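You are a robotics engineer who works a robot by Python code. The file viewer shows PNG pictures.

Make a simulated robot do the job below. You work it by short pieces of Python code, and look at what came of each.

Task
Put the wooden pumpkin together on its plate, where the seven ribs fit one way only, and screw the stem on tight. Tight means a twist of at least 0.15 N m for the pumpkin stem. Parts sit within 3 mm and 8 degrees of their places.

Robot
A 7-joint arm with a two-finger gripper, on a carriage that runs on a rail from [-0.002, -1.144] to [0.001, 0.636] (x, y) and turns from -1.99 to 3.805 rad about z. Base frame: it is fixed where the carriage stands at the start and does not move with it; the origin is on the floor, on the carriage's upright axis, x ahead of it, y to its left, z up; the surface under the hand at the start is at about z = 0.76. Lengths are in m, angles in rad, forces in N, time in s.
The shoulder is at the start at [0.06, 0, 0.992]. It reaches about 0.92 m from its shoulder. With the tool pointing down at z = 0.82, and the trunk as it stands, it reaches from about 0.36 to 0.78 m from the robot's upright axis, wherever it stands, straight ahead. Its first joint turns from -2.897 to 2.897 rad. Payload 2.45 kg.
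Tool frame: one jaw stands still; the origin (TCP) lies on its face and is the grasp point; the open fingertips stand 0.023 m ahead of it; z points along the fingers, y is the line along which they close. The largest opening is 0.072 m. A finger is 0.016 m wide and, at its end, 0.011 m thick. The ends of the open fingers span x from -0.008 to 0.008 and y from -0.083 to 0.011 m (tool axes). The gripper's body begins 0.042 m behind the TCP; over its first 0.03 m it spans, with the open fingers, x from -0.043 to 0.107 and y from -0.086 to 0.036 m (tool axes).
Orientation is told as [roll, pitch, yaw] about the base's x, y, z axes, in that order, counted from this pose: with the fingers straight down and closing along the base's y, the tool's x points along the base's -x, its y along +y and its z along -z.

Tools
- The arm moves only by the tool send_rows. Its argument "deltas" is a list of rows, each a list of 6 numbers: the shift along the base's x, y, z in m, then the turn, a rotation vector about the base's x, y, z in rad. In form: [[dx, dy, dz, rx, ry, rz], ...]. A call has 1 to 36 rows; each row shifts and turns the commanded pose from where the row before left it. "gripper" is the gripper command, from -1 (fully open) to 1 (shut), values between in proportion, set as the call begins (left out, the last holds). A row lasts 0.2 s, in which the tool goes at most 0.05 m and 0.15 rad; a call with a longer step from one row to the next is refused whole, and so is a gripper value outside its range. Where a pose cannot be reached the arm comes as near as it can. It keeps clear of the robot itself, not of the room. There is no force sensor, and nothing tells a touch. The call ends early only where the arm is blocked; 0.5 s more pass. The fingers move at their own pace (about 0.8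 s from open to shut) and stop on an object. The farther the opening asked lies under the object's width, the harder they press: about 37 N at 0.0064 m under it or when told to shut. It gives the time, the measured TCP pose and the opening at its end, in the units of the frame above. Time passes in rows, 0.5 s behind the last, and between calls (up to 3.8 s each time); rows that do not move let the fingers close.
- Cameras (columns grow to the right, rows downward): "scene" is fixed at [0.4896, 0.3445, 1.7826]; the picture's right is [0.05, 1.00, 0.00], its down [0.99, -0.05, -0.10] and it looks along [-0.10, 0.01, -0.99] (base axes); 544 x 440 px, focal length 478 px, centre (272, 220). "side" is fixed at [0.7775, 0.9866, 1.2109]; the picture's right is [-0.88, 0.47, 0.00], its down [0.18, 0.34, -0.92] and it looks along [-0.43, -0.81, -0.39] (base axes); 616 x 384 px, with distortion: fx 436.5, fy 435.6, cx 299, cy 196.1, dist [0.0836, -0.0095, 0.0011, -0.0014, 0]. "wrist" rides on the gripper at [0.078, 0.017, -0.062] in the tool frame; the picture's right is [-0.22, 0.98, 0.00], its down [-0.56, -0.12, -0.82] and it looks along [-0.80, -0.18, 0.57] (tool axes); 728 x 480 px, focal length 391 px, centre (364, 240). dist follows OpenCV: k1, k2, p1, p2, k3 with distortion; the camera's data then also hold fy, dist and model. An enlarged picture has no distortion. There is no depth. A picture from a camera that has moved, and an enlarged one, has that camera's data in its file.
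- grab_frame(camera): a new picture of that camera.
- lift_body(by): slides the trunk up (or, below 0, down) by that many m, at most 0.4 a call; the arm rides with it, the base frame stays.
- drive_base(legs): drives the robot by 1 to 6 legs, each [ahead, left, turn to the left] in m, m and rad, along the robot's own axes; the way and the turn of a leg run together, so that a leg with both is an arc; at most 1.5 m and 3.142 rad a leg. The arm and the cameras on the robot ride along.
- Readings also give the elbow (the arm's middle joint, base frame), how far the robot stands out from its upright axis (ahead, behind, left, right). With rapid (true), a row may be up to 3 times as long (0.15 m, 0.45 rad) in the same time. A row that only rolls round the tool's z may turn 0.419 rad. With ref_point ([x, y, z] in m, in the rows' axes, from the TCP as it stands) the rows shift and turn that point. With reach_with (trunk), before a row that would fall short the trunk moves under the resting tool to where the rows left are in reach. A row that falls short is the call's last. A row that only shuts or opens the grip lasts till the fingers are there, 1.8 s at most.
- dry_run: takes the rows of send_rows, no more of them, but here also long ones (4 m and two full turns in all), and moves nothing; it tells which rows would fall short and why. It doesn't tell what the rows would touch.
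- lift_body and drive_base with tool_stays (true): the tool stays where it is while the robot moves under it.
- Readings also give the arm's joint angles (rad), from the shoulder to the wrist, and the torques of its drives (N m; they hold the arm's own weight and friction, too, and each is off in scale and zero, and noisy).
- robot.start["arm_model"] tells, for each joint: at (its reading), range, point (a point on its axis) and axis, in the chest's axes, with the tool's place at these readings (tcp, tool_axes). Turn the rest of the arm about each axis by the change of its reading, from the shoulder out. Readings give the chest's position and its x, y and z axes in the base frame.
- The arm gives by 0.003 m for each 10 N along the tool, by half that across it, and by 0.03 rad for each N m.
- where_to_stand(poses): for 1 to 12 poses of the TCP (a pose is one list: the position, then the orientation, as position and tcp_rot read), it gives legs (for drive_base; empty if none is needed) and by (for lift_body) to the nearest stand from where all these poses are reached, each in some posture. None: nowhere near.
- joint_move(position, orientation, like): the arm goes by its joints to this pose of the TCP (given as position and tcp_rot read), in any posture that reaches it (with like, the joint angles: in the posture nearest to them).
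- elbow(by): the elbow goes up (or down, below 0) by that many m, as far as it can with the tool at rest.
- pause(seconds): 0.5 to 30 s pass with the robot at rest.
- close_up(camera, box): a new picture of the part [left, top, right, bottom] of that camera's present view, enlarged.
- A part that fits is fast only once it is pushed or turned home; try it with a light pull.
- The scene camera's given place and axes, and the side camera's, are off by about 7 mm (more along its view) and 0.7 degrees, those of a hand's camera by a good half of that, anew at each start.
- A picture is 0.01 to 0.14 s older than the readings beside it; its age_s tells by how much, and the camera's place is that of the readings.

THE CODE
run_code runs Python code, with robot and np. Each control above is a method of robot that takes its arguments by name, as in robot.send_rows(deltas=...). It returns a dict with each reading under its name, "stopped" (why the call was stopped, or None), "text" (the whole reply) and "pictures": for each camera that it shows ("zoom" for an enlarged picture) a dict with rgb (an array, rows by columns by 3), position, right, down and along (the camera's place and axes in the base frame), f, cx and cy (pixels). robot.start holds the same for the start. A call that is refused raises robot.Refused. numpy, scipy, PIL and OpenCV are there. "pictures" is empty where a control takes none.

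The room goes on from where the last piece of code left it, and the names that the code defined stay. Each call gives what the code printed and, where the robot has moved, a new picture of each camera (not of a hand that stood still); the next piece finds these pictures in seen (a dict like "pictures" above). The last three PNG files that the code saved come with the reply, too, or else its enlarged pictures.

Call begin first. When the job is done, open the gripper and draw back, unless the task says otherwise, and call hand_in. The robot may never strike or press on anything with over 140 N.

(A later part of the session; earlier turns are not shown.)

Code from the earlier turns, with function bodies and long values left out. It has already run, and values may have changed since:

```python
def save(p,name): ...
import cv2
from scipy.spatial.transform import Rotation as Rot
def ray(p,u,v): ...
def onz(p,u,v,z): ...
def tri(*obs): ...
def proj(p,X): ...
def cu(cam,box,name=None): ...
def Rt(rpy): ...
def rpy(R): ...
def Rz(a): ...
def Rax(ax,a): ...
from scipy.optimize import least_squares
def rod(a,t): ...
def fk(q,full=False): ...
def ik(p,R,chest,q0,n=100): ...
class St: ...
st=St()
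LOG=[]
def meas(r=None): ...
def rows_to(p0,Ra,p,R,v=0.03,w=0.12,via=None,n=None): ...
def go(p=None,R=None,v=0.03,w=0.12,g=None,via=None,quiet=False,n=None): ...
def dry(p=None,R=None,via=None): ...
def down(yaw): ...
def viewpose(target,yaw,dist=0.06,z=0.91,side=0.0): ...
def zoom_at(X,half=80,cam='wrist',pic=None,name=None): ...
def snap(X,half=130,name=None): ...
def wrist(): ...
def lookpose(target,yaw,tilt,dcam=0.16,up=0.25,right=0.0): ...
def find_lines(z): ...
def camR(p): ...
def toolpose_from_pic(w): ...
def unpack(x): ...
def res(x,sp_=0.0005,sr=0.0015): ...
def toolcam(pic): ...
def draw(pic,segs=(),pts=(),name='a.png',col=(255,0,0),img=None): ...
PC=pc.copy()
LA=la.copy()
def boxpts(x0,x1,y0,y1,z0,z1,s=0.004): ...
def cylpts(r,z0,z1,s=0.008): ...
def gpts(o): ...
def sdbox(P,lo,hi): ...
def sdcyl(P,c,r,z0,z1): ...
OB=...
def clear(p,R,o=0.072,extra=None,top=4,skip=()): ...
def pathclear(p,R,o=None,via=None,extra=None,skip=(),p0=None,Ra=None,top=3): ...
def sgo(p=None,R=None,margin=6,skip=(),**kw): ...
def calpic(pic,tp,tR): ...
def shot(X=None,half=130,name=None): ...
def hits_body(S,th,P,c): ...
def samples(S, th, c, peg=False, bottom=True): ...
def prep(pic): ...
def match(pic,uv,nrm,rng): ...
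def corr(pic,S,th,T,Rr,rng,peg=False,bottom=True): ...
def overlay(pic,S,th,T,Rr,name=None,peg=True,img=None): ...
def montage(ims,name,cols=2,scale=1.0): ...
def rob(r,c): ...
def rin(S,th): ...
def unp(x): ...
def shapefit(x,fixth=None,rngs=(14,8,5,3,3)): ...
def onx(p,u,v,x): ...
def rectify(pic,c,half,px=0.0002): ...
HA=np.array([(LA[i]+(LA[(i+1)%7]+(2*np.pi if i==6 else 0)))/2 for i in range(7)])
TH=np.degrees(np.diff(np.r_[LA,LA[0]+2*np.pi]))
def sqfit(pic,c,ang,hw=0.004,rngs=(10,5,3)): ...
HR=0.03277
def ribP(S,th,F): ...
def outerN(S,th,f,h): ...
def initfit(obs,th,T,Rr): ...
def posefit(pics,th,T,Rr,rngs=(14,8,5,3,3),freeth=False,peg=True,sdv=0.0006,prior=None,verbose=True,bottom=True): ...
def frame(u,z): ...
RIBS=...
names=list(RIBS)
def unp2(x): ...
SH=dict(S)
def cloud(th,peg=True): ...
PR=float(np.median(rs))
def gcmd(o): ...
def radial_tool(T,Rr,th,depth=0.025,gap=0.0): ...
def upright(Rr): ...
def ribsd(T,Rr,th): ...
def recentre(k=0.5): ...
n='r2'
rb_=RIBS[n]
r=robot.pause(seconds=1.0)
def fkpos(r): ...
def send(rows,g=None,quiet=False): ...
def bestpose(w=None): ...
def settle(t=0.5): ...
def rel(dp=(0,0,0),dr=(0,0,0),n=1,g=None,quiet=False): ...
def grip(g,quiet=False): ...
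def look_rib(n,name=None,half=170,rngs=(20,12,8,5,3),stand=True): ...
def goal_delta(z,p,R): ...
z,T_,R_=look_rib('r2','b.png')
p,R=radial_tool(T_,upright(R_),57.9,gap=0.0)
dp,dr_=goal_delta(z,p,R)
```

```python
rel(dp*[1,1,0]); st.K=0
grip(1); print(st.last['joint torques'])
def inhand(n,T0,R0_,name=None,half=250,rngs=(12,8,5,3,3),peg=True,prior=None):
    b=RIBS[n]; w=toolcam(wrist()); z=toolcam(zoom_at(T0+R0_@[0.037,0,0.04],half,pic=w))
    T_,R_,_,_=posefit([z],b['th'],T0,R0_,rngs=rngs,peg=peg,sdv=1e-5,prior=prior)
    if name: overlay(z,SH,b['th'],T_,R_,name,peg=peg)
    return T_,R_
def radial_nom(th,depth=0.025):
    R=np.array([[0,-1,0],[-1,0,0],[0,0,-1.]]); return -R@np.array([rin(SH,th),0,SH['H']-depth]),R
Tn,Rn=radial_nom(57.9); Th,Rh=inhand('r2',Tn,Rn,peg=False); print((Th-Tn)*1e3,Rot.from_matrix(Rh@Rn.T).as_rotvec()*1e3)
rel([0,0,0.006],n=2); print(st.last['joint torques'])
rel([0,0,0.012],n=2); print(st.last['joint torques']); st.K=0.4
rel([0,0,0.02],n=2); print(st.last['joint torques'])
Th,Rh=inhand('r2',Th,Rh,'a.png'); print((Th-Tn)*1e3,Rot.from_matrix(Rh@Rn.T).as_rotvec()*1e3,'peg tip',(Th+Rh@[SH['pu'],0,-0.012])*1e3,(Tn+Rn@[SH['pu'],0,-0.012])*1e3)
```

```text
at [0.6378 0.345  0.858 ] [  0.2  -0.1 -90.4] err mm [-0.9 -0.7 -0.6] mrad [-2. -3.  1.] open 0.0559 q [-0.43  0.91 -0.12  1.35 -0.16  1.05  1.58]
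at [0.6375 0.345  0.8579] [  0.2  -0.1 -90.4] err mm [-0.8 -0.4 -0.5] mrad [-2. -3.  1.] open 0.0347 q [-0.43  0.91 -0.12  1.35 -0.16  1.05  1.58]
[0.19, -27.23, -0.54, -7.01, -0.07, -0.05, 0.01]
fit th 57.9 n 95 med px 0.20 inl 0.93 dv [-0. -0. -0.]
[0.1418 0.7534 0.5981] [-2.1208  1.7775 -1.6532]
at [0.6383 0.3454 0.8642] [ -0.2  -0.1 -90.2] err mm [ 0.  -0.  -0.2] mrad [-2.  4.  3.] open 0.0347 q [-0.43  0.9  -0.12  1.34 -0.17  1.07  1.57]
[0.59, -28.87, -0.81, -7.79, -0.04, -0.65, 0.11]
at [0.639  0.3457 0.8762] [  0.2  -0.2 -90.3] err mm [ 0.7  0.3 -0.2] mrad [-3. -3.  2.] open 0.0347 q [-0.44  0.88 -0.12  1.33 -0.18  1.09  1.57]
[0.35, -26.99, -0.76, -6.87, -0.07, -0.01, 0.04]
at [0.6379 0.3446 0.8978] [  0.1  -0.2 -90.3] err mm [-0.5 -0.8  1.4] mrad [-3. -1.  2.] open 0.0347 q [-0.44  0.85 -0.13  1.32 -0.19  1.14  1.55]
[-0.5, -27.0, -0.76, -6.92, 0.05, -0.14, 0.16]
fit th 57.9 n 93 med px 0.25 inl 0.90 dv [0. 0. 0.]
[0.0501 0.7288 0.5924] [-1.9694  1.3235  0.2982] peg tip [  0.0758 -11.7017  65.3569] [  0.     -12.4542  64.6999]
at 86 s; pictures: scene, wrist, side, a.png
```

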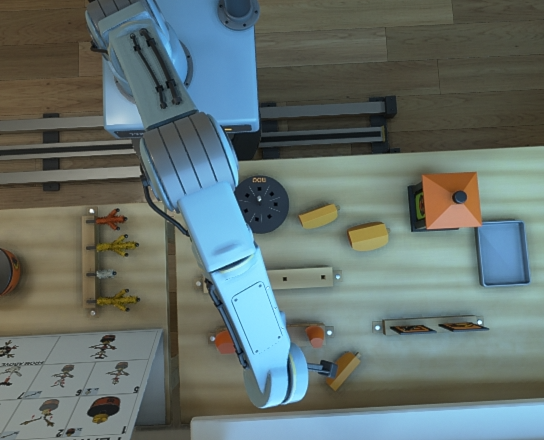

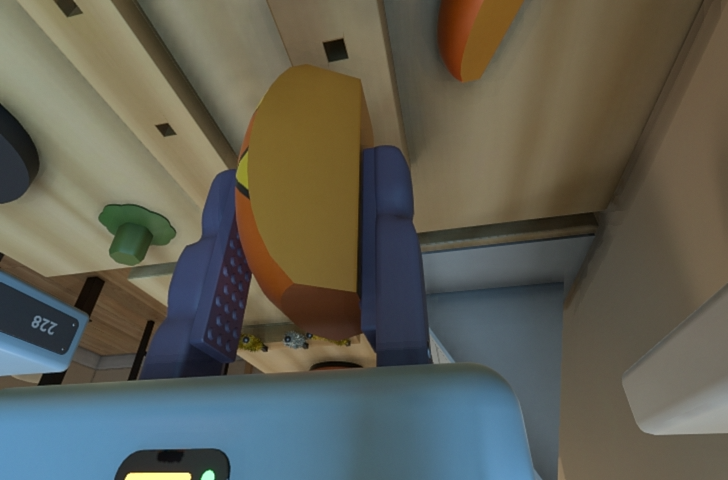

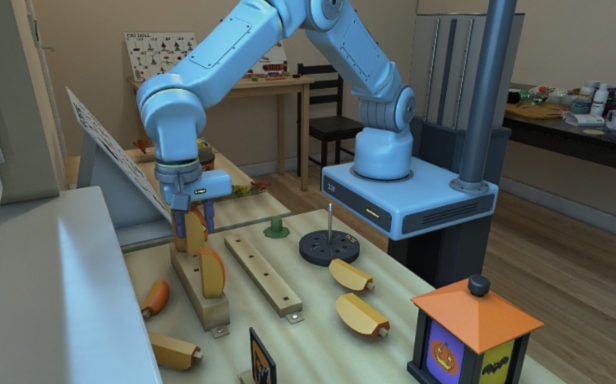

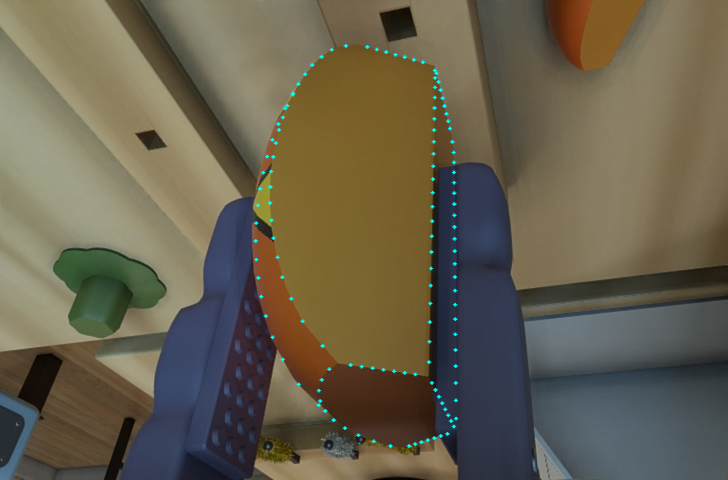

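```python
from scipy.spatial import ConvexHull
SLOT={48:0,72:1,34:2,64:3,40:4,44:5,58:6}
PLACED={}
def slotpose(j): return PC.copy(),Rz(np.degrees(HA[j]))
def hull(P): return np.unique(ConvexHull(P).equations.round(5),axis=0)
def occluded(P,c,eq,grow=0.0006):
    a=P@eq[:,:3].T+eq[:,3]-grow; d=(c-P)@eq[:,:3].T
    with np.errstate(divide='ignore',invalid='ignore'): t=-a/d
    t0=np.where(d<0,t,-np.inf).max(1); t1=np.where(d>0,t,np.inf).min(1); L=np.linalg.norm(c-P,axis=1)
    return (t1>np.maximum(t0,0.003/L))&(t0<1)
_HC={}
def ribhull(th,T,R):
    k=round(th,1)
    if k not in _HC: _HC[k]=hull(cloud(th,False))
    e=_HC[k]; n=e[:,:3]@R.T; return np.c_[n,e[:,3]-n@T]
def boxhull(lo,hi,T,R):
    e=np.r_[np.c_[np.eye(3),-np.array(hi)],np.c_[-np.eye(3),np.array(lo)]]; n=e[:,:3]@R.T; return np.c_[n,e[:,3]-n@T]
def handhulls(tp,tR,o):
    return [boxhull([-0.008,0,-0.07],[0.008,0.015,0.023],tp,tR),boxhull([-0.008,-o-0.016,-0.07],[0.008,-o,0.023],tp,tR),boxhull([-0.025,-0.086,-0.085],[0.025,0.036,-0.042],tp,tR)]
def rodhull(): return hull(cylpts(0.0037,0,0.089,0.089)+PC)
def plate_feats(c):
    P=[];D=[];K=[]
    for j in range(7):
        Rj=Rz(np.degrees(HA[j])); ts=np.linspace(-0.65,0.65,5)*0.00421
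        for s in(-0.00421,0.00421):
            for t in ts: P+=[PC+Rj@[HR+s,t,0],PC+Rj@[HR+t,s,0]]; D+=[Rj[:,1],Rj[:,0]]; K+=[0,0]
        d=np.array([np.cos(LA[j]),np.sin(LA[j]),0])
        for r_ in np.linspace(0.023,0.043,8): P.append(PC+r_*d);D.append(d);K.append(1)
    for a in np.linspace(0,2*np.pi,120,endpoint=False):
        d=np.array([np.cos(a),np.sin(a),0])
        if (c-PC)@d<0.045: P.append(PC+PR*d);D.append([-d[1],d[0],0]);K.append(0)
    return np.array(P),np.array(D),np.array(K)
def ridge(pic,uv,nrm,rng):
    prep(pic); s=np.arange(-rng,rng+0.01,0.5); tg=np.c_[-nrm[:,1],nrm[:,0]]; prof=0
    for k in(-3,0,3):
        Q=uv[:,None,:]+s[None,:,None]*nrm[:,None,:]+k*tg[:,None,:]-0.5
        prof=prof+cv2.remap(pic['lab'][...,0],Q[...,0].astype(np.float32),Q[...,1].astype(np.float32),cv2.INTER_LINEAR,borderMode=cv2.BORDER_REPLICATE)/3
    j=prof[:,1:-1].argmax(1)+1;i=np.arange(len(j));a,b,c=prof[i,j-1],prof[i,j],prof[i,j+1]
    off=s[j]+0.5*np.clip(0.5*(a-c)/np.minimum(a-2*b+c,-1e-6),-1,1)
    return uv+off[:,None]*nrm,(b-np.maximum(prof[:,0],prof[:,-1])>4)
def camfit(pics,feats,occ,refs=(),rngs=(14,8,5,4),name=None,sp=0.0015,sr=0.004,verbose=True):
    # pics share one tool pose; returns corrected tool pose from world features
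    tp0,tR0=pics[0]['tp'],pics[0]['tR']; x=np.zeros(6)
    def pose(x): return tp0+x[:3],Rot.from_rotvec(x[3:]).as_matrix()@tR0
    for rng in rngs:
        tp,tR=pose(x); Cs=[]
        for pic in pics:
            prep(pic); q=calpic(pic,tp,tR); c=q['position']; P,D,K=feats(c)
            rh=[ribhull(th,T,R) for th,T,R in refs]; oc=occ(tp,tR); vis=np.ones(len(P),bool)
            for e in oc+rh: vis&=~occluded(P,c,e,0.0012)
            P,D,K=P[vis],D[vis],K[vis]
            for i,(th,T,R) in enumerate(refs):
                F,dF=samples(SH,th,R.T@(c-T),False,False); Pr=ribP(SH,th,F)@R.T+T; Dr=ribP(SH,th,F+1e-3*dF)@R.T+T-Pr; v=F[:,1]>0.1
                for e in oc: v&=~occluded(Pr,c,e,0.001)
                for k,e in enumerate(rh):
                    if k!=i: v&=~occluded(Pr,c,e,0.0002)&((Pr@e[:,:3].T+e[:,3]).max(1)>0.0025)
                P=np.r_[P,Pr[v]];D=np.r_[D,Dr[v]/np.linalg.norm(Dr[v],axis=1)[:,None]];K=np.r_[K,np.full(v.sum(),2)]
            uv=proj(q,P); H,W=pic['mask'].shape; ins=(uv[:,0]>rng)&(uv[:,0]<W-rng)&(uv[:,1]>rng)&(uv[:,1]<H-rng)&((P-c)@q['along']>0.02)
            P,D,K,uv=P[ins],D[ins],K[ins],uv[ins]
            if len(P)==0: continue
            t=proj(q,P+1e-4*D)-uv; t/=np.linalg.norm(t,axis=1)[:,None]; n=np.c_[-t[:,1],t[:,0]]
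            q['mask']=np.zeros_like(pic['mask']); m,ok=match(q,uv,n,rng); m2,ok2=ridge(q,uv,n,rng+2); m[K==1]=m2[K==1]; ok[K==1]=ok2[K==1]
            Cs.append((pic,P[ok],m[ok],n[ok],np.where(K[ok]==2,0.5,1.0),K[ok]))
        def f(x):
            tp,tR=pose(x); return np.r_[np.concatenate([w*rob(np.sum((proj(calpic(pic,tp,tR),P)-m)*n,1),max(1,rng/4)) for pic,P,m,n,w,K in Cs])/max(1.2,rng/4),x[:3]/sp,x[3:]/sr]
        so=least_squares(f,x,x_scale='jac',max_nfev=12); x=so.x
    tp,tR=pose(x); K=np.concatenate([c[5] for c in Cs]); sd=np.sqrt(np.diag(np.linalg.inv(so.jac.T@so.jac)))
    if verbose: print('cam n',np.bincount(K,minlength=3),'med %.2f inl %.2f'%(np.median(np.abs(so.fun[:-6]))*1.2,np.mean(np.abs(so.fun[:-6])<0.8)),'dx',(x*1e3).round(1),'sd',(sd*1e3).round(1))
    if name:
        ims=[]
        for pic,P,m,n,w,K in Cs:
            im=np.asarray(pic['rgb']).astype(np.uint8).copy()
            for u,v in proj(calpic(pic,tp,tR),P)-0.5: cv2.circle(im,(int(u*16),int(v*16)),18,(255,0,255),-1,cv2.LINE_AA,4)
            ims.append(im)
        montage(ims,name,cols=min(2,len(ims)))
    return tp,tR
def wshots(boxes):
    w=wrist(); tp,tR=bestpose(w); out=[]
    for b in boxes:
        z=calpic(cu('wrist',b) if b is not None else w,tp,tR); z['tp'],z['tR']=tp,tR; out.append(z)
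    return out
def plate_look(held=None,name=None,rngs=(14,8,5,4)):
    settle(); o=st.last['opening']; pics=wshots([[110,0,610,330]])
    def occ(tp,tR):
        return handhulls(tp,tR,o)+[rodhull()]+([ribhull(held[0],tp+tR@held[1],tR@held[2])] if held else [])
    return camfit(pics,plate_feats,occ,[(TH[j],*PLACED[j]) for j in PLACED],name=name,rngs=rngs)
def tool_for(T,Rr,Th,Rh): R=Rr@Rh.T; return T-R@Th,R
def report(j,tp,tR,Th,Rh):
    T,Rs=slotpose(j); Tw,Rw=tp+tR@Th,tR@Rh
    e=Rs.T@(Tw+Rw@[HR,0,-0.012]-(T+Rs@[HR,0,0])); a=Rot.from_matrix(Rs.T@Rw).as_rotvec()
    print('peg tip off hole (u,t,z) mm',(e*1e3).round(2),'tilt mrad',(a*1e3).round(1)); return e,a
del OB['r2']; st.held=cloud(57.9)@Rh.T+Th
j=6; T,Rs=slotpose(j); p,R=tool_for(T+Rs@[0.004,0,0],Rs,Th,Rh); print(p)
sgo(st.p+[0,0,0.07],quiet=True); sgo([p[0],p[1],0.965],R); sgo(p+[0,0,0.068],R,margin=3)
tp,tR=plate_look((57.9,Th,Rh),'a.png'); report(j,tp,tR,Th,Rh);
```

```text
[0.3259 0.332  0.8316]
clear [(31.8, 'held', 'rod'), (38.6, 'held', 'r3')] at [0.3267 0.3326 0.9648] [ -0.1  -0.2 -90.8] err mm [ 0.7  0.5 -0.2] mrad [-2.  0. -0.] open 0.0347 q [-0.78  0.19 -0.12  2.31 -0.15  0.74  2.01]
clear [(13.2, 'fix', 'rod'), (20.3, 'held', 'rod')] at [0.3274 0.3314 0.9   ] [ -0.2  -0.2 -90.8] err mm [ 1.5 -0.6  0.4] mrad [-2.  2. -0.] open 0.0347 q [-0.75  0.34 -0.1   2.38 -0.04  0.49  2.03]
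cam n [99 24  0] med 0.10 inl 1.00 dx [ 0.2  0.5 -0.  -0.4 -0.   0.6] sd [0.4 0.4 0.3 3.1 2.9 2.2]
peg tip off hole (u,t,z) mm [ 2.8   0.07 56.6 ] tilt mrad [ 0.8 -1.3 -0.5]
at 92 s; pictures: scene, wrist, side, a.png
```

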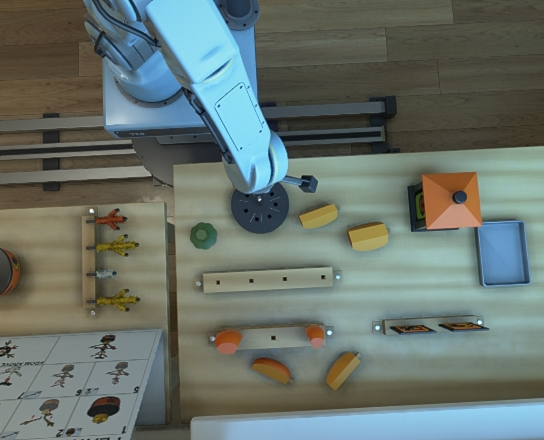

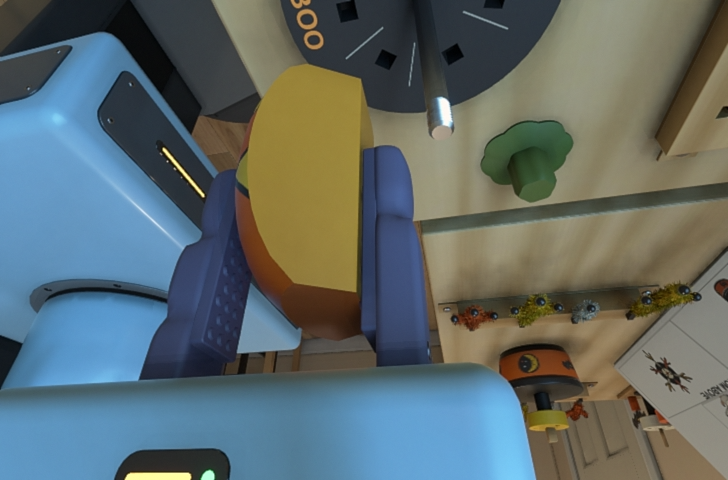

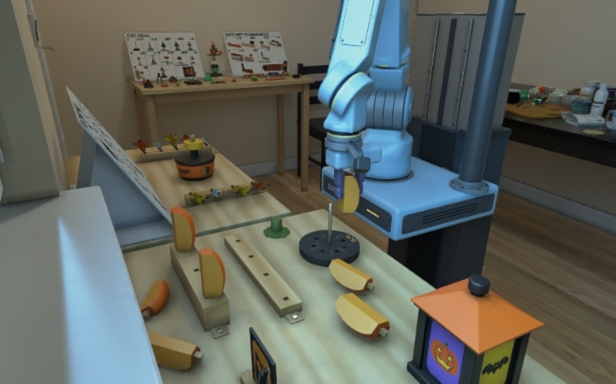

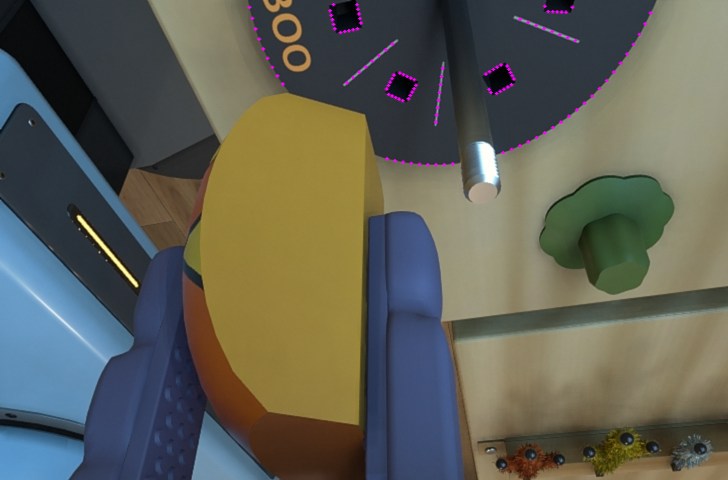

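```python
def step_to(j,tp,tR,Th,Rh,u=0,z=0.003,n=None,rot=True,gain=1.0,quiet=True):
    T,Rs=slotpose(j); Tw,Rw=tp+tR@Th,tR@Rh; tip=Tw+Rw@[HR,0,-0.012]; want=T+Rs@[HR+u,0,z]
    dr_=Rot.from_matrix(Rs@Rw.T).as_rotvec() if rot else np.zeros(3)
    if np.linalg.norm(dr_)<0.004: dr_*=0
    dp=want-tip-np.cross(dr_,tip-tp); dp[:2]*=gain
    rel(dp,dr_,n=n or max(1,int(np.linalg.norm(dp)/0.012)+1),quiet=quiet)
H2=(57.9,Th,Rh)
step_to(j,tp,tR,Th,Rh,0.002,0.02); tp,tR=plate_look(H2); report(j,tp,tR,Th,Rh)
step_to(j,tp,tR,Th,Rh,0.0,0.003); tp,tR=plate_look(H2); e,a=report(j,tp,tR,Th,Rh)
for it in range(3):
    if np.abs(e[:2]).max()<0.0002: break
    step_to(j,tp,tR,Th,Rh,0.0,0.003); tp,tR=plate_look(H2); e,a=report(j,tp,tR,Th,Rh)
tp,tR=plate_look(H2,'a.png'); report(j,tp,tR,Th,Rh); print(st.last['joint torques'])
sd_=robot.grab_frame(camera='side')['pictures']['side']; zoom_at(PC+[-0.02,-0.007,0.04],60,'side',sd_,'b.png');
```

```text
cam n [111  34   0] med 0.11 inl 1.00 dx [ 0.1  0.1 -0.1 -1.1  0.1  0.2] sd [0.3 0.2 0.2 2.5 2.7 1.8]
peg tip off hole (u,t,z) mm [ 2.55 -0.07 18.74] tilt mrad [ 1.5 -1.5 -0.2]
cam n [100  28   0] med 0.10 inl 1.00 dx [-0.1  0.5  0.4 -0.9 -0.   0.2] sd [0.2 0.2 0.2 2.3 2.4 1.5]
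peg tip off hole (u,t,z) mm [ 0.14 -0.02  3.79] tilt mrad [ 1.3 -1.3  0. ]
cam n [100  28   0] med 0.10 inl 1.00 dx [-0.1  0.5  0.4 -0.9 -0.   0.2] sd [0.2 0.2 0.2 2.3 2.4 1.5]
peg tip off hole (u,t,z) mm [ 0.12 -0.03  3.81] tilt mrad [ 1.2 -1.2 -0. ]
[-0.01, -16.72, 0.04, -2.39, -0.06, -0.02, 0.07]
at 95 s; pictures: scene, wrist, side, a.png, b.png
```

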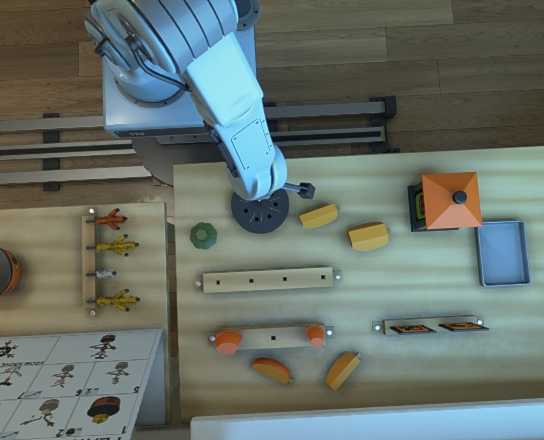

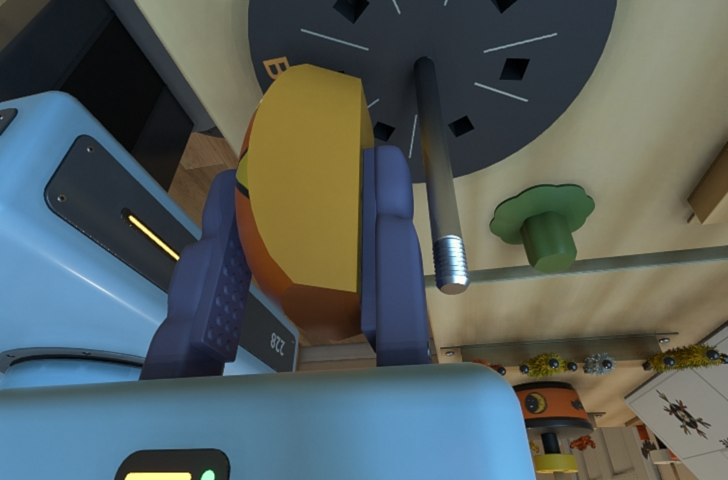

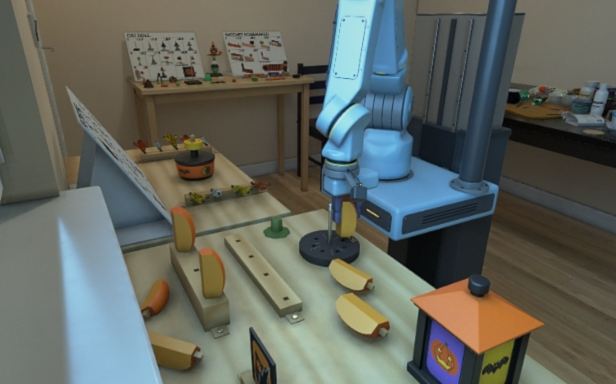

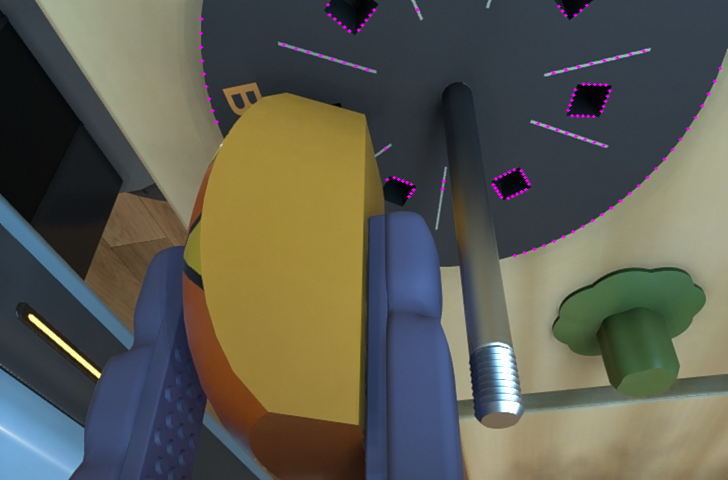

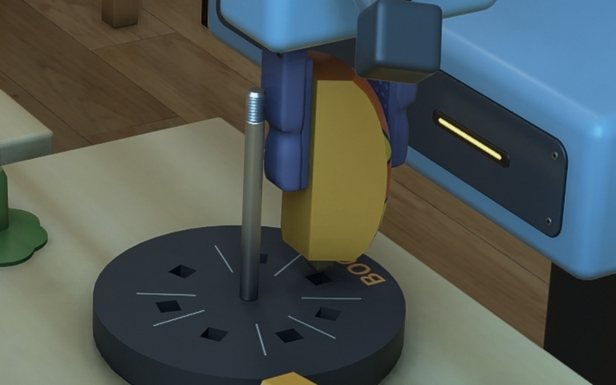

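```python
st.K=0
for dz in(0.006,0.004,0.004,0.003):
    rel([0,0,-dz],n=2,quiet=True); tp,tR=plate_look(H2); print('cmd-actual z mm %.1f'%((st.p[2]-tp[2])*1e3),end=' '); e,a=report(j,tp,tR,Th,Rh); print(st.last['joint torques'])
    if st.p[2]-tp[2]<-0.003: break
T2,R2=inhand('r2',Th,Rh,'a.png'); print((T2-Th)*1e3,Rot.from_matrix(R2@Rh.T).as_rotvec()*1e3); report(j,tp,tR,T2,R2)
sd_=robot.grab_frame(camera='side')['pictures']['side']; zoom_at(PC+[-0.02,-0.007,0.03],52,'side',sd_,'b.png');
```

```text
cam n [103  28   0] med 0.09 inl 1.00 dx [-0.   0.4  0.6 -1.5 -0.2  0.4] sd [0.2 0.1 0.2 2.2 2.3 1.4]
cmd-actual z mm -1.0 peg tip off hole (u,t,z) mm [ 0.08 -0.02 -1.54] tilt mrad [ 1.4 -1.7  0.1]
[0.01, -16.99, 0.32, -2.54, 0.01, 0.01, 0.12]
cam n [102  28   0] med 0.09 inl 1.00 dx [ 0.   0.   0.4 -1.2  0.4  0.5] sd [0.2 0.1 0.1 2.2 2.3 1.3]
cmd-actual z mm -1.2 peg tip off hole (u,t,z) mm [ 0.05  0.47 -5.37] tilt mrad [ 1.4 -1.5 -0. ]
[0.02, -16.77, -0.11, -2.19, 0.0, 0.05, 0.04]
cam n [108  29   0] med 0.10 inl 1.00 dx [ 0.7  0.2  0.4 -1.3  0.4  0.3] sd [0.1 0.1 0.1 2.  2.2 1.3]
cmd-actual z mm -0.9 peg tip off hole (u,t,z) mm [-0.11  0.39 -9.61] tilt mrad [ 1.4 -1.4  0.2]
[-0.09, -17.33, 0.07, -1.99, -0.06, -0.05, 0.09]
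cam n [113  31   0] med 0.10 inl 1.00 dx [-0.  -0.1  0.2 -0.9  0.7  0.2] sd [0.1 0.1 0.1 2.  2.1 1.2]
cmd-actual z mm -1.3 peg tip off hole (u,t,z) mm [ -0.14   0.4  -12.26] tilt mrad [ 1.9 -1.8  0.1]
[-0.12, -16.59, 0.27, -1.92, 0.01, -0.04, 0.03]
fit th 57.9 n 67 med px 0.14 inl 0.90 dv [-0. -0.  0.]
[ 0.4596  0.2515 -0.1263] [-3.1815  4.0713  0.2614]
peg tip off hole (u,t,z) mm [ -0.43  -0.12 -12.24] tilt mrad [-2.2  1.4 -0.1]
at 100 s; pictures: scene, wrist, side, a.png, b.png
```

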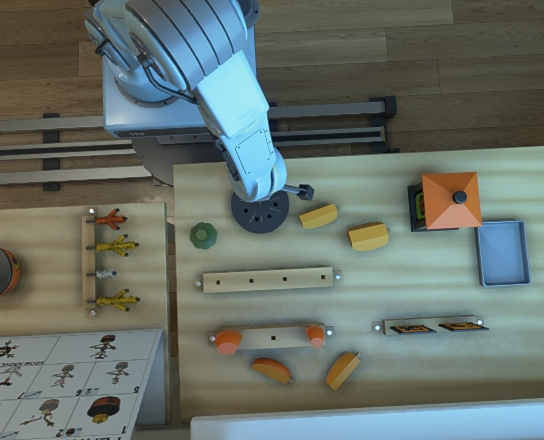

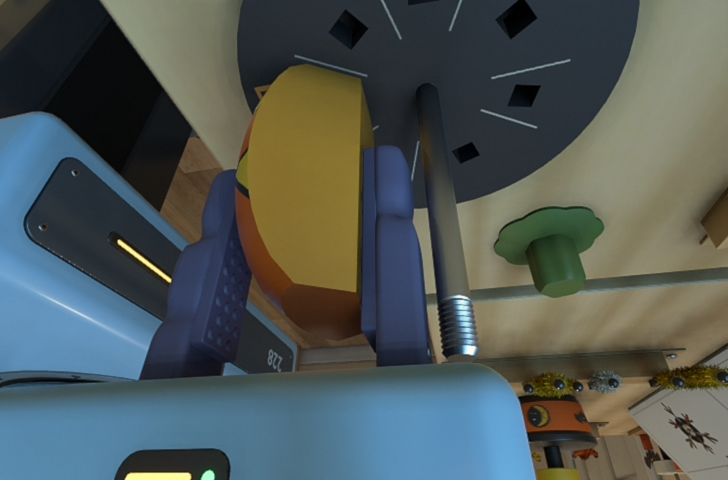

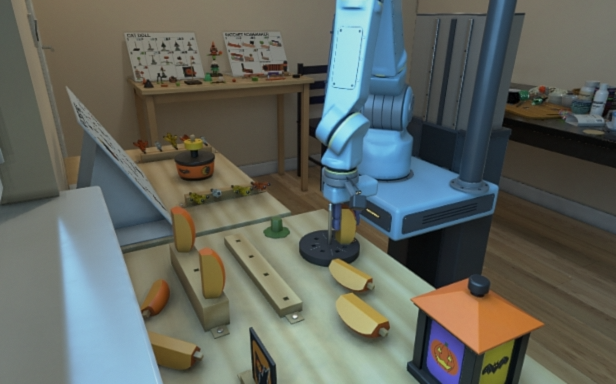

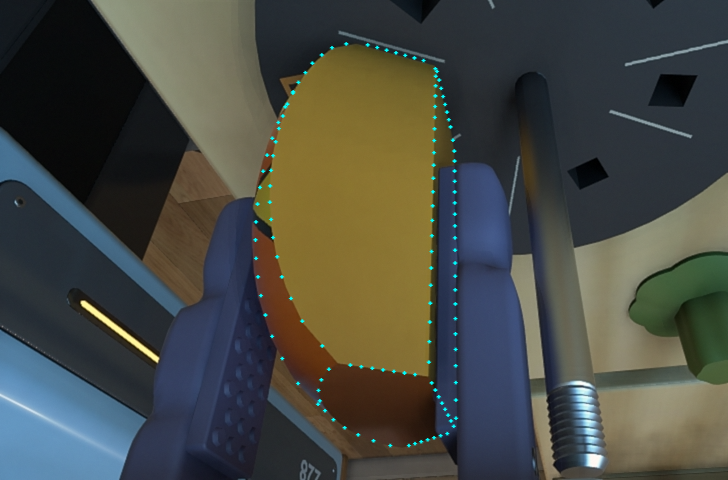

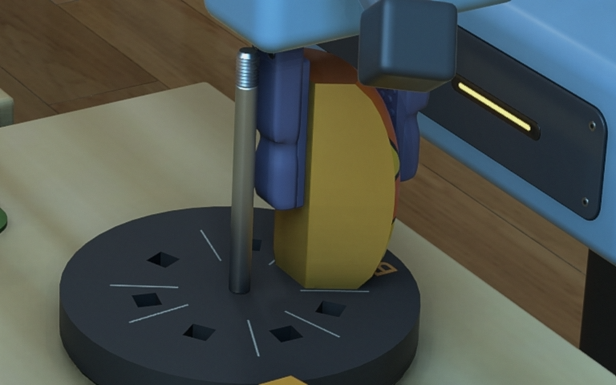

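```python
rel([0,0,-0.003],n=2,quiet=True); tp,tR=plate_look(H2); print('cmd-actual z mm %.1f'%((st.p[2]-tp[2])*1e3),end=' '); e,a=report(j,tp,tR,Th,Rh); print(st.last['joint torques'])
rel([0,0,0.003],n=1,quiet=True)
grip(gcmd(0.05)); u=Rz(np.degrees(HA[j]))[:,0]
rel(-u*0.0015,quiet=True)
PLACED[6]=slotpose(6)
tp,tR=plate_look(None,'a.png'); print('tool in slot frame',(Rz(np.degrees(HA[j])).T@(tp-PC))*1e3, 'rin',rin(SH,57.9))
rel([0,0,0.07],n=6); st.K=0.4; st.held=None
OB['p6']=ribsd(*PLACED[6],TH[6])
def check_placed(j,name=None):
    keep=PLACED.pop(j); tp,tR=plate_look(None); PLACED[j]=keep
    z=calpic(cu('wrist',[110,0,610,330]),tp,tR); T_,R_,_,_=posefit([z],TH[j],*keep,peg=False,sdv=1e-5,rngs=(8,5,3,3))
    if name: overlay(z,SH,TH[j],T_,R_,name,peg=False)
    Rs=keep[1]; print('foot off',(Rs.T@(T_+R_@[HR,0,0]-PC-Rs@[HR,0,0])*1e3).round(2),'tilt deg',np.degrees(Rot.from_matrix(Rs.T@R_).as_rotvec()).round(2))
sgo(st.p+st.R[:,0]*0.03); check_placed(6,'b.png')
```

```text
cam n [113  31   0] med 0.10 inl 1.00 dx [-0.  -0.2  0.2 -1.1  0.7  0. ] sd [0.1 0.1 0.1 2.  2.1 1.2]
cmd-actual z mm -4.3 peg tip off hole (u,t,z) mm [ -0.12   0.39 -12.27] tilt mrad [ 1.6 -3.   0.2]
[-0.24, -13.88, 0.32, -1.58, 0.0, -0.12, 0.08]
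at [0.33   0.3319 0.8313] [ -0.2  -0.2 -90.7] err mm [0.2 0.1 1.2] mrad [-2.  2.  2.] open 0.0496 q [-0.7   0.53 -0.05  2.41  0.08  0.24  2.04]
cam n [113  31  73] med 0.23 inl 1.00 dx [ 0.1  0.   0.1  0.4 -3.   0.3] sd [0.1 0.1 0.1 1.6 1.4 1.2]
tool in slot frame [19.9292  0.3854 53.1464] rin 0.020345751178740455
at [0.3313 0.3322 0.9009] [ -0.2  -0.1 -90.7] err mm [-0.1  0.4  0.8] mrad [0. 2. 2.] open 0.0496 q [-0.74  0.34 -0.1   2.37 -0.04  0.5   2.03]
clear [(10.1, 'fix', 'rod'), (21.0, 'fix', 'p6')] at [0.3318 0.3621 0.9014] [ -0.2  -0.2 -90.7] err mm [-0.1  0.4  1.4] mrad [-3.  2.  2.] open 0.0496 q [-0.8   0.38 -0.1   2.31 -0.05  0.54  2.08]
cam n [144  37   0] med 0.09 inl 0.93 dx [ 0.2 -0.1  0.1 -1.1 -0.3 -0.1] sd [0.4 0.3 0.3 2.5 2.7 1.6]
fit th 57.9 n 72 med px 0.21 inl 0.96 dv [-0. -0. -0.]
foot off [-0.47 -0.48  0.24] tilt deg [-0.11  0.09 -0.1 ]
at 106 s; pictures: scene, wrist, side, a.png, b.png
```

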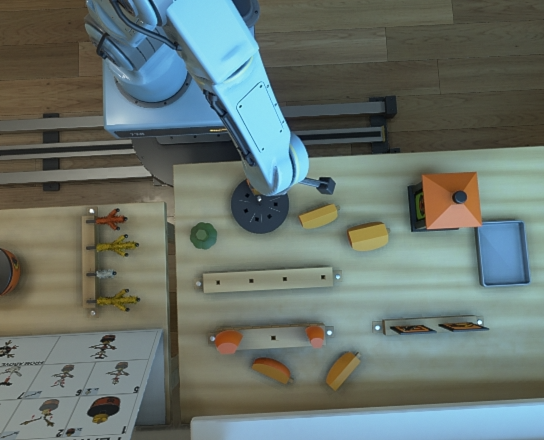

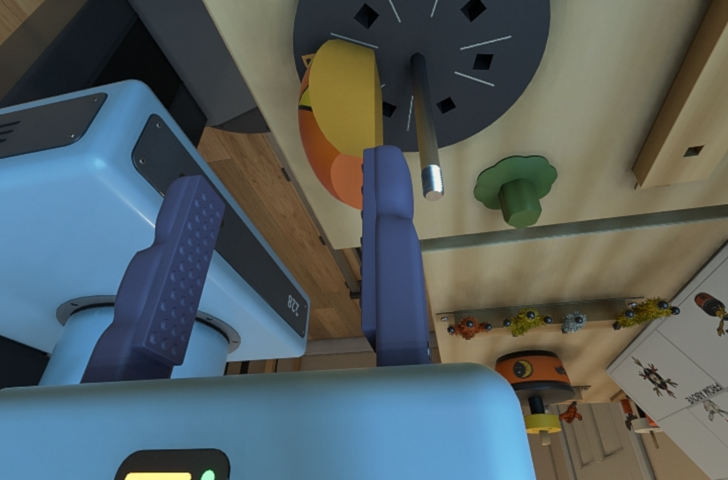

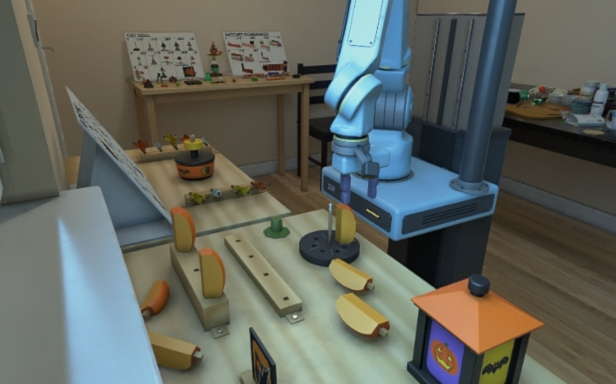

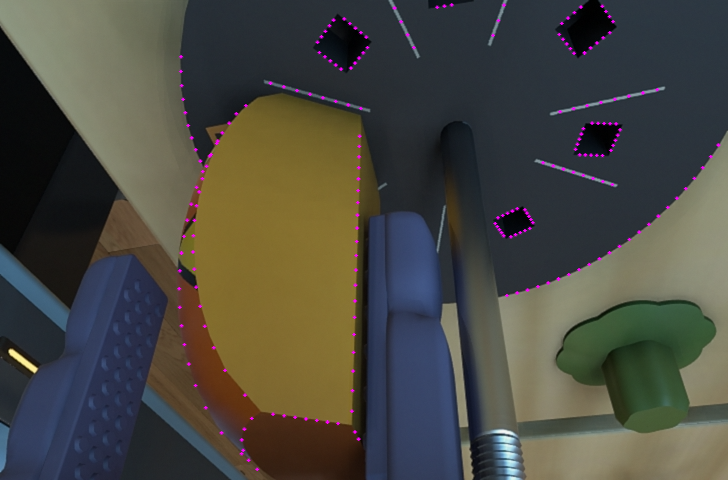

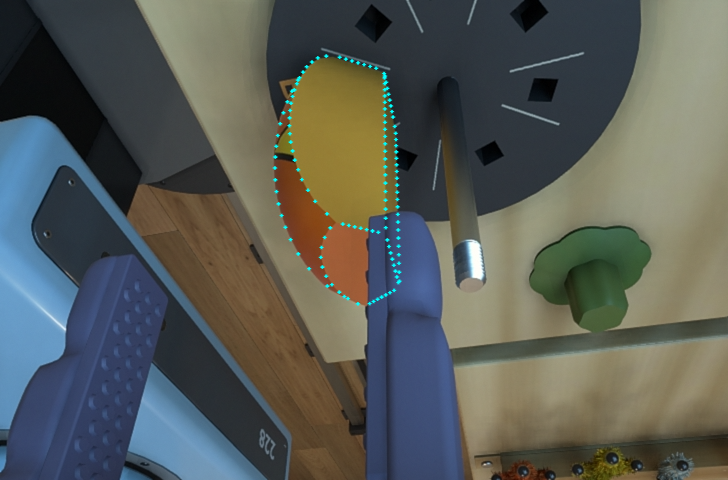

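```python
PLACED[6]=(PC+Rz(np.degrees(HA[6]))@[-0.0003,-0.0002,0],Rz(np.degrees(HA[6])))
def yawof(R): return np.degrees(np.arctan2(-R[1,0],-R[0,0]))
st.yaw=yawof(st.R)
def turn_to(p,yaw,**kw):
    # upright tool only; yaw is unwrapped, allowed about -150..200
    cur=yawof(st.R); q=st.last['joint angles']; est=np.degrees(-q[6]-q[0]-q[2]*0.5); cur+=360*np.round((est-cur)/360)
    rv=Rot.from_matrix(Rz(yaw-cur).T@down(yaw)@st.R.T).as_rotvec()
    if np.linalg.norm(rv)>1e-3: rel((0,0,0),Rot.from_matrix(down(cur)@st.R.T).as_rotvec(),n=int(np.linalg.norm(rv)/0.12)+1,quiet=True)
    return sgo(p,down(yaw),via=[0,0,np.radians(yaw-cur)],**kw)
def pick_standing(n,depth=0.025,lift=0.02):
    b=RIBS[n]; th=b['th']; st.K=0.4
    z,T_,R_=look_rib(n); p,R=radial_tool(T_,upright(R_),th,depth,gap=0.002); dp,dr_=goal_delta(z,p+[0,0,0.058],R); print(dp*1e3,dr_*1e3)
    assert np.linalg.norm(dp[:2])<0.008
    rel(dp,dr_*[0,0,1],n=2,g=gcmd(0.056),quiet=True); b['T'],b['R']=T_,R_
    z,T_,R_=look_rib(n,half=200); p,R=radial_tool(T_,upright(R_),th,depth,gap=0.0018); dp,dr_=goal_delta(z,p,R); print(dp*1e3,dr_*1e3)
    assert np.linalg.norm(dp[:2])<0.003
    rel(dp,dr_*[0,0,1],n=5,quiet=True)
    z,T_,R_=look_rib(n,half=250,rngs=(12,8,5,3)); p,R=radial_tool(T_,upright(R_),th,depth,gap=-0.0002); dp,dr_=goal_delta(z,p,R); print(dp*1e3,dr_*1e3)
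    assert np.linalg.norm(dp)<0.0035
    st.K=0; rel(dp,quiet=True); grip(1)
    rel([0,0,0.006],n=2,quiet=True); rel([0,0,0.012],n=2,quiet=True); st.K=0.4; rel([0,0,lift],n=2)
    Tn,Rn=radial_nom(th,depth); Th,Rh=inhand(n,Tn+[0,0.0007,0],Rn,'a.png',peg=False); print('in hand',(Th-Tn)*1e3,Rot.from_matrix(Rh@Rn.T).as_rotvec()*1e3)
    OB.pop(n,None); st.held=cloud(th)@Rh.T+Th; return th,Th,Rh
def above(n,h=0.075):
    b=RIBS[n]; p,R=radial_tool(b['T'],upright(b['R']),b['th'],gap=0.002); return p+[0,0,h],R
sgo(st.p+[0,0,0.04],quiet=True); p,R=above('r1'); sgo(p,R)
H_=pick_standing('r1')
```

```text
clear [(25.0, 'fix', 'r1'), (25.0, 'mov', 'r1')] at [0.6403 0.26   0.9324] [ -0.3  -0.2 -90.7] err mm [-0.9 -0.9 -1.2] mrad [-3.  6. -2.] open 0.0496 q [-0.3   0.76 -0.13  1.4  -0.22  1.17  1.42]
fit th 63.8 n 96 med px 0.27 inl 0.90 dv [0. 0. 0.]
[  0.9203  -0.2567 -15.306 ] [ 1.8109 -3.5946  7.0476]
fit th 63.8 n 103 med px 0.19 inl 0.87 dv [-0.  0.  0.]
[ -0.352    0.0158 -58.3422] [ 2.16   -2.6415 -3.7809]
fit th 63.7 n 108 med px 0.28 inl 0.87 dv [ 0. -0. -0.]
[-2.7109 -0.3856 -0.5853] [ 2.1148 -3.508  -2.7978]
at [0.6391 0.2601 0.8583] [ -0.1  -0.2 -90.3] err mm [ 0.4 -0.  -0.5] mrad [-3.  2.  2.] open 0.0349 q [-0.3   0.85 -0.12  1.46 -0.14  0.98  1.46]
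at [0.6386 0.2601 0.8966] [  0.   -0.1 -90.3] err mm [-0.1 -0.  -0.2] mrad [-2.  0.  2.] open 0.0349 q [-0.31  0.8  -0.13  1.44 -0.17  1.07  1.44]
fit th 63.7 n 96 med px 0.26 inl 0.90 dv [-0.  0.  0.]
in hand [-0.1196  0.7567 -0.4471] [-3.0005 -0.6408  5.2666]
at 117 s; pictures: scene, wrist, side, a.png
```

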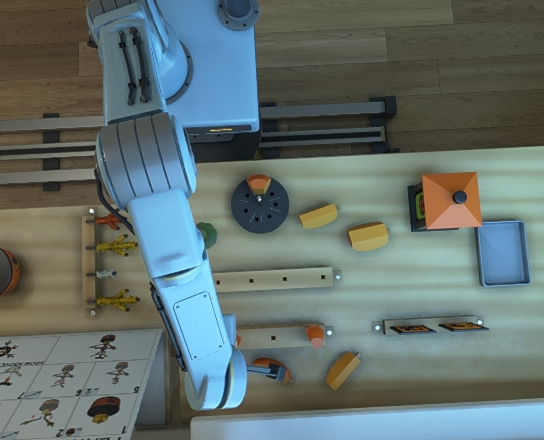

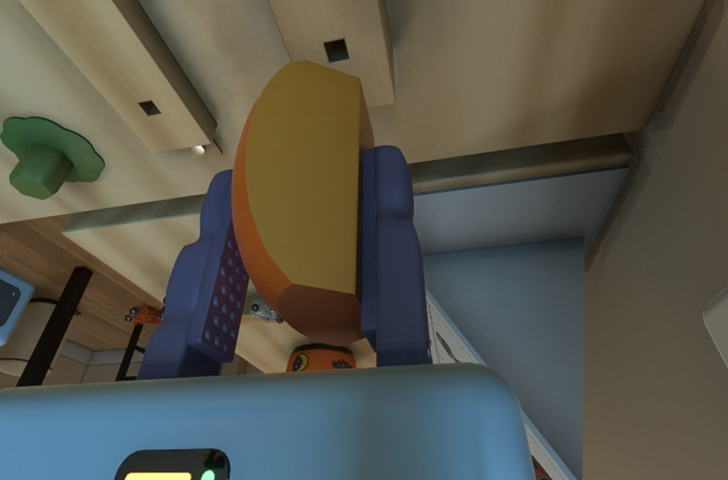

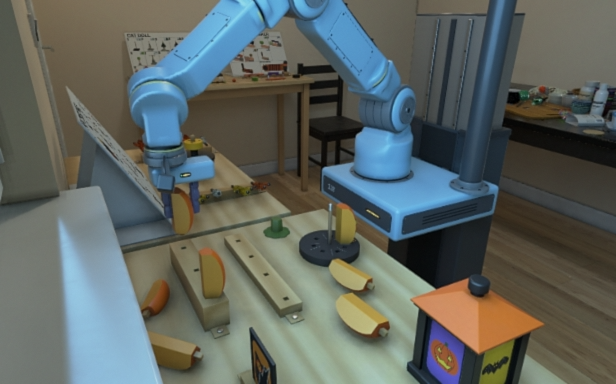

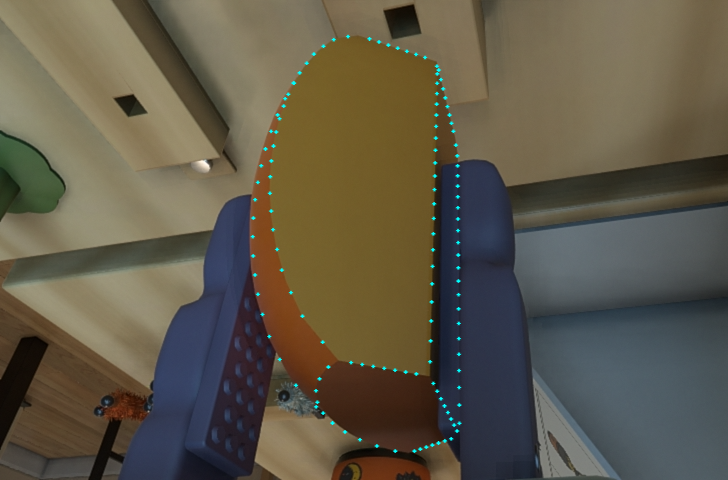

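```python
def hover(j,H,yaw,u0=0.004):
    th,Th,Rh=H; T,Rs=slotpose(j); p,R=tool_for(T+Rs@[u0,0,0],Rs,Th,Rh)
    sgo([st.p[0],st.p[1],max(st.p[2],0.965)],quiet=True)
    turn_to([0.45,0.33,0.965],(yaw+yawof(st.R))/2 if abs(yaw-yawof(st.R))>100 else yaw,quiet=True)
    turn_to([p[0],p[1],0.965],yaw,quiet=True); sgo(p+[0,0,0.10],R,margin=3)
def align(j,H,name='a.png',u0=0.004):
    th,Th,Rh=H
    tp,tR=plate_look(H); report(j,tp,tR,Th,Rh)
    step_to(j,tp,tR,Th,Rh,u0,0.058); tp,tR=plate_look(H); report(j,tp,tR,Th,Rh)
    step_to(j,tp,tR,Th,Rh,u0*0.6,0.02); tp,tR=plate_look(H); report(j,tp,tR,Th,Rh)
    step_to(j,tp,tR,Th,Rh,0.0002,0.003); tp,tR=plate_look(H,name); e,a=report(j,tp,tR,Th,Rh)
    for it in range(3):
        if np.abs(e[:2]).max()<0.0003: break
        step_to(j,tp,tR,Th,Rh,0.0,0.003); tp,tR=plate_look(H,name); e,a=report(j,tp,tR,Th,Rh)
    return tp,tR,e
def push(j,H,tp,e):
    th,Th,Rh=H; st.K=0; off=st.p[2]-tp[2]; z0=e[2]
    for dz in(z0+0.003,0.005,0.0045,0.0025):
        rel([0,0,-dz],n=2,quiet=True); tp,tR=plate_look(H); lag=st.p[2]-tp[2]-off; print('lag mm %.1f'%(lag*1e3),end=' '); e,a=report(j,tp,tR,Th,Rh)
        if lag<-0.0025: break
    T2,R2=inhand(HELD[j],Th,Rh,'b.png',peg=False); print('slip',((T2+R2@[HR,0,0]-Th-Rh@[HR,0,0])*1e3).round(2),(Rot.from_matrix(R2@Rh.T).as_rotvec()*1e3).round(0)); e,a=report(j,tp,tR,T2,R2)
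    return lag,e
HELD={6:'r2',3:'r1',4:'r3',0:'A',1:'B'}
j=3; hover(j,H_,np.degrees(HA[j])+90); tp,tR,e=align(j,H_)
```

```text
clear [(22.7, 'held', 'rod'), (27.3, 'held', 'p6')] at [0.3719 0.3461 0.9302] [  0.    0.  124.7] err mm [ 0.9  0.7 -0.4] mrad [-1.  3.  3.] open 0.0349 q [ 0.01  0.45  0.78  2.22 -0.72  0.77 -1.24]
cam n [49 15 77] med 0.14 inl 1.00 dx [ 0.4  0.7  0.1 -2.4  0.6 -1.6] sd [0.4 0.3 0.4 1.9 2.5 3. ]
peg tip off hole (u,t,z) mm [ 5.13  0.34 87.95] tilt mrad [-0.7  5.   0.1]
cam n [56 16 96] med 0.15 inl 1.00 dx [ 0.7  0.9 -0.2 -3.6  1.2 -3.2] sd [0.3 0.2 0.2 1.7 2.2 2.4]
peg tip off hole (u,t,z) mm [ 4.12 -0.06 57.52] tilt mrad [-5.9  0.2 -0.7]
cam n [58 26 91] med 0.22 inl 1.00 dx [ 0.7  0.8  0.3 -4.5  0.4 -0.7] sd [0.2 0.2 0.1 1.8 2.  1.6]
peg tip off hole (u,t,z) mm [ 2.58  0.23 20.75] tilt mrad [-0.5 -4.3  1.1]
cam n [58 25 84] med 0.24 inl 1.00 dx [ 0.1  0.1  0.  -4.1  0.4  0.3] sd [0.1 0.1 0.1 2.  2.  1.6]
peg tip off hole (u,t,z) mm [-0.62 -0.77  3.21] tilt mrad [5.3 3.5 1.1]
cam n [55 25 81] med 0.21 inl 1.00 dx [ 1.   0.1  0.6 -4.9  0.9 -0.4] sd [0.2 0.2 0.1 2.  2.1 1.6]
peg tip off hole (u,t,z) mm [ 0.98 -0.28  3.17] tilt mrad [ 0.5 -2.9  1.4]
cam n [56 25 82] med 0.24 inl 1.00 dx [ 0.7  0.1  0.7 -5.2  0.8 -1.2] sd [0.2 0.1 0.1 2.  2.1 1.6]
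peg tip off hole (u,t,z) mm [0.21 0.32 3.06] tilt mrad [ 0.6 -3.1  1.5]
cam n [58 25 84] med 0.24 inl 1.00 dx [ 0.6  0.2  0.6 -4.6  0.5 -1.5] sd [0.1 0.1 0.1 2.  2.  1.6]
peg tip off hole (u,t,z) mm [-0.38 -0.5   2.93] tilt mrad [ 0.3 -3.1  1.5]
at 135 s; pictures: scene, wrist, side, a.png
```

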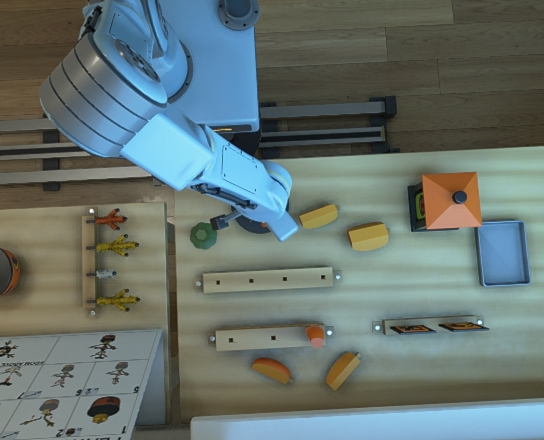

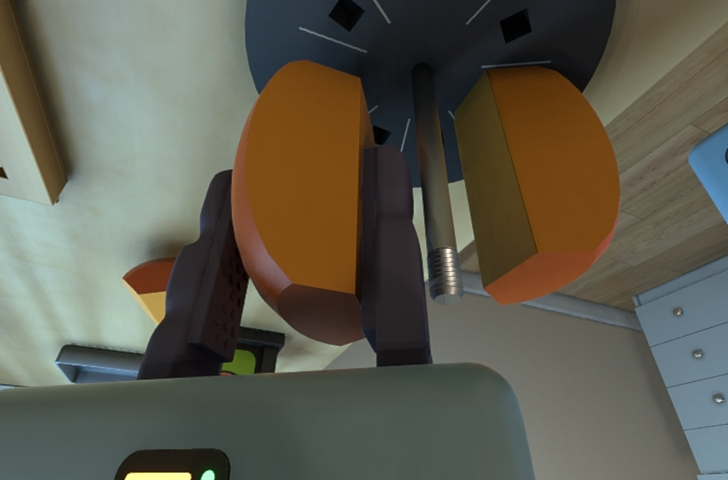

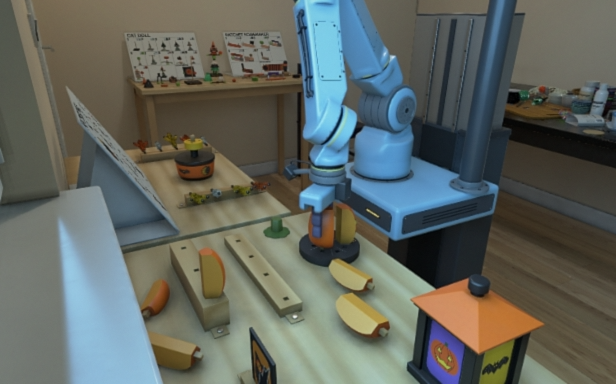

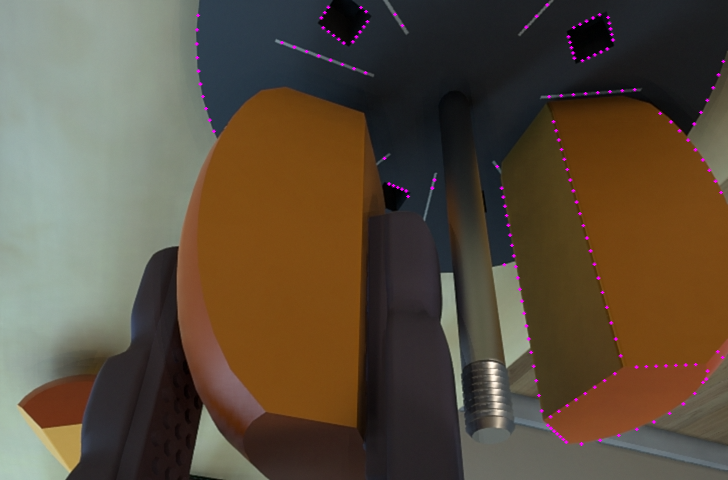

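```python
lag,e=push(j,H_,tp,e)
sd_=robot.grab_frame(camera='side')['pictures']['side']; zoom_at(PC+[0.0,-0.007,0.035],60,'side',sd_,'c.png');
```

```text
cam n [54 25 79] med 0.23 inl 1.00 dx [ 0.1 -0.3  0.2 -4.   1.2 -0.6] sd [0.1 0.1 0.1 2.1 2.2 1.6]
lag mm 0.2 peg tip off hole (u,t,z) mm [ 0.02 -0.2  -3.2 ] tilt mrad [ 0.6 -2.9  1.8]
cam n [51 26 65] med 0.25 inl 1.00 dx [ 0.7  0.8  1.  -3.7  0.7  0.4] sd [0.1 0.1 0.1 2.3 2.3 1.6]
lag mm -0.2 peg tip off hole (u,t,z) mm [ 0.   -0.26 -7.84] tilt mrad [ 0.9 -2.8  1.6]
cam n [55 27 54] med 0.24 inl 1.00 dx [ 0.7 -0.   0.4 -3.6  1.4  0.8] sd [0.1 0.1 0.1 2.3 2.3 1.6]
lag mm -0.4 peg tip off hole (u,t,z) mm [  0.16  -0.14 -12.13] tilt mrad [ 0.9 -3.5  2.5]
cam n [56 27 54] med 0.23 inl 1.00 dx [ 1.2 -0.2  0.4 -3.6  1.4  1. ] sd [0.1 0.1 0.1 2.3 2.3 1.6]
lag mm -2.8 peg tip off hole (u,t,z) mm [  0.19  -0.14 -12.17] tilt mrad [ 0.7 -5.1  2.1]
fit th 63.8 n 94 med px 0.38 inl 0.85 dv [-0. -0.  0.]
slip [ 1.12  0.15 -0.09] [-2.  9. 11.]
peg tip off hole (u,t,z) mm [  0.02  -1.37 -12.08] tilt mrad [-8.1 -3.4 -8.6]
at 140 s; pictures: scene, wrist, side, b.png, c.png
```

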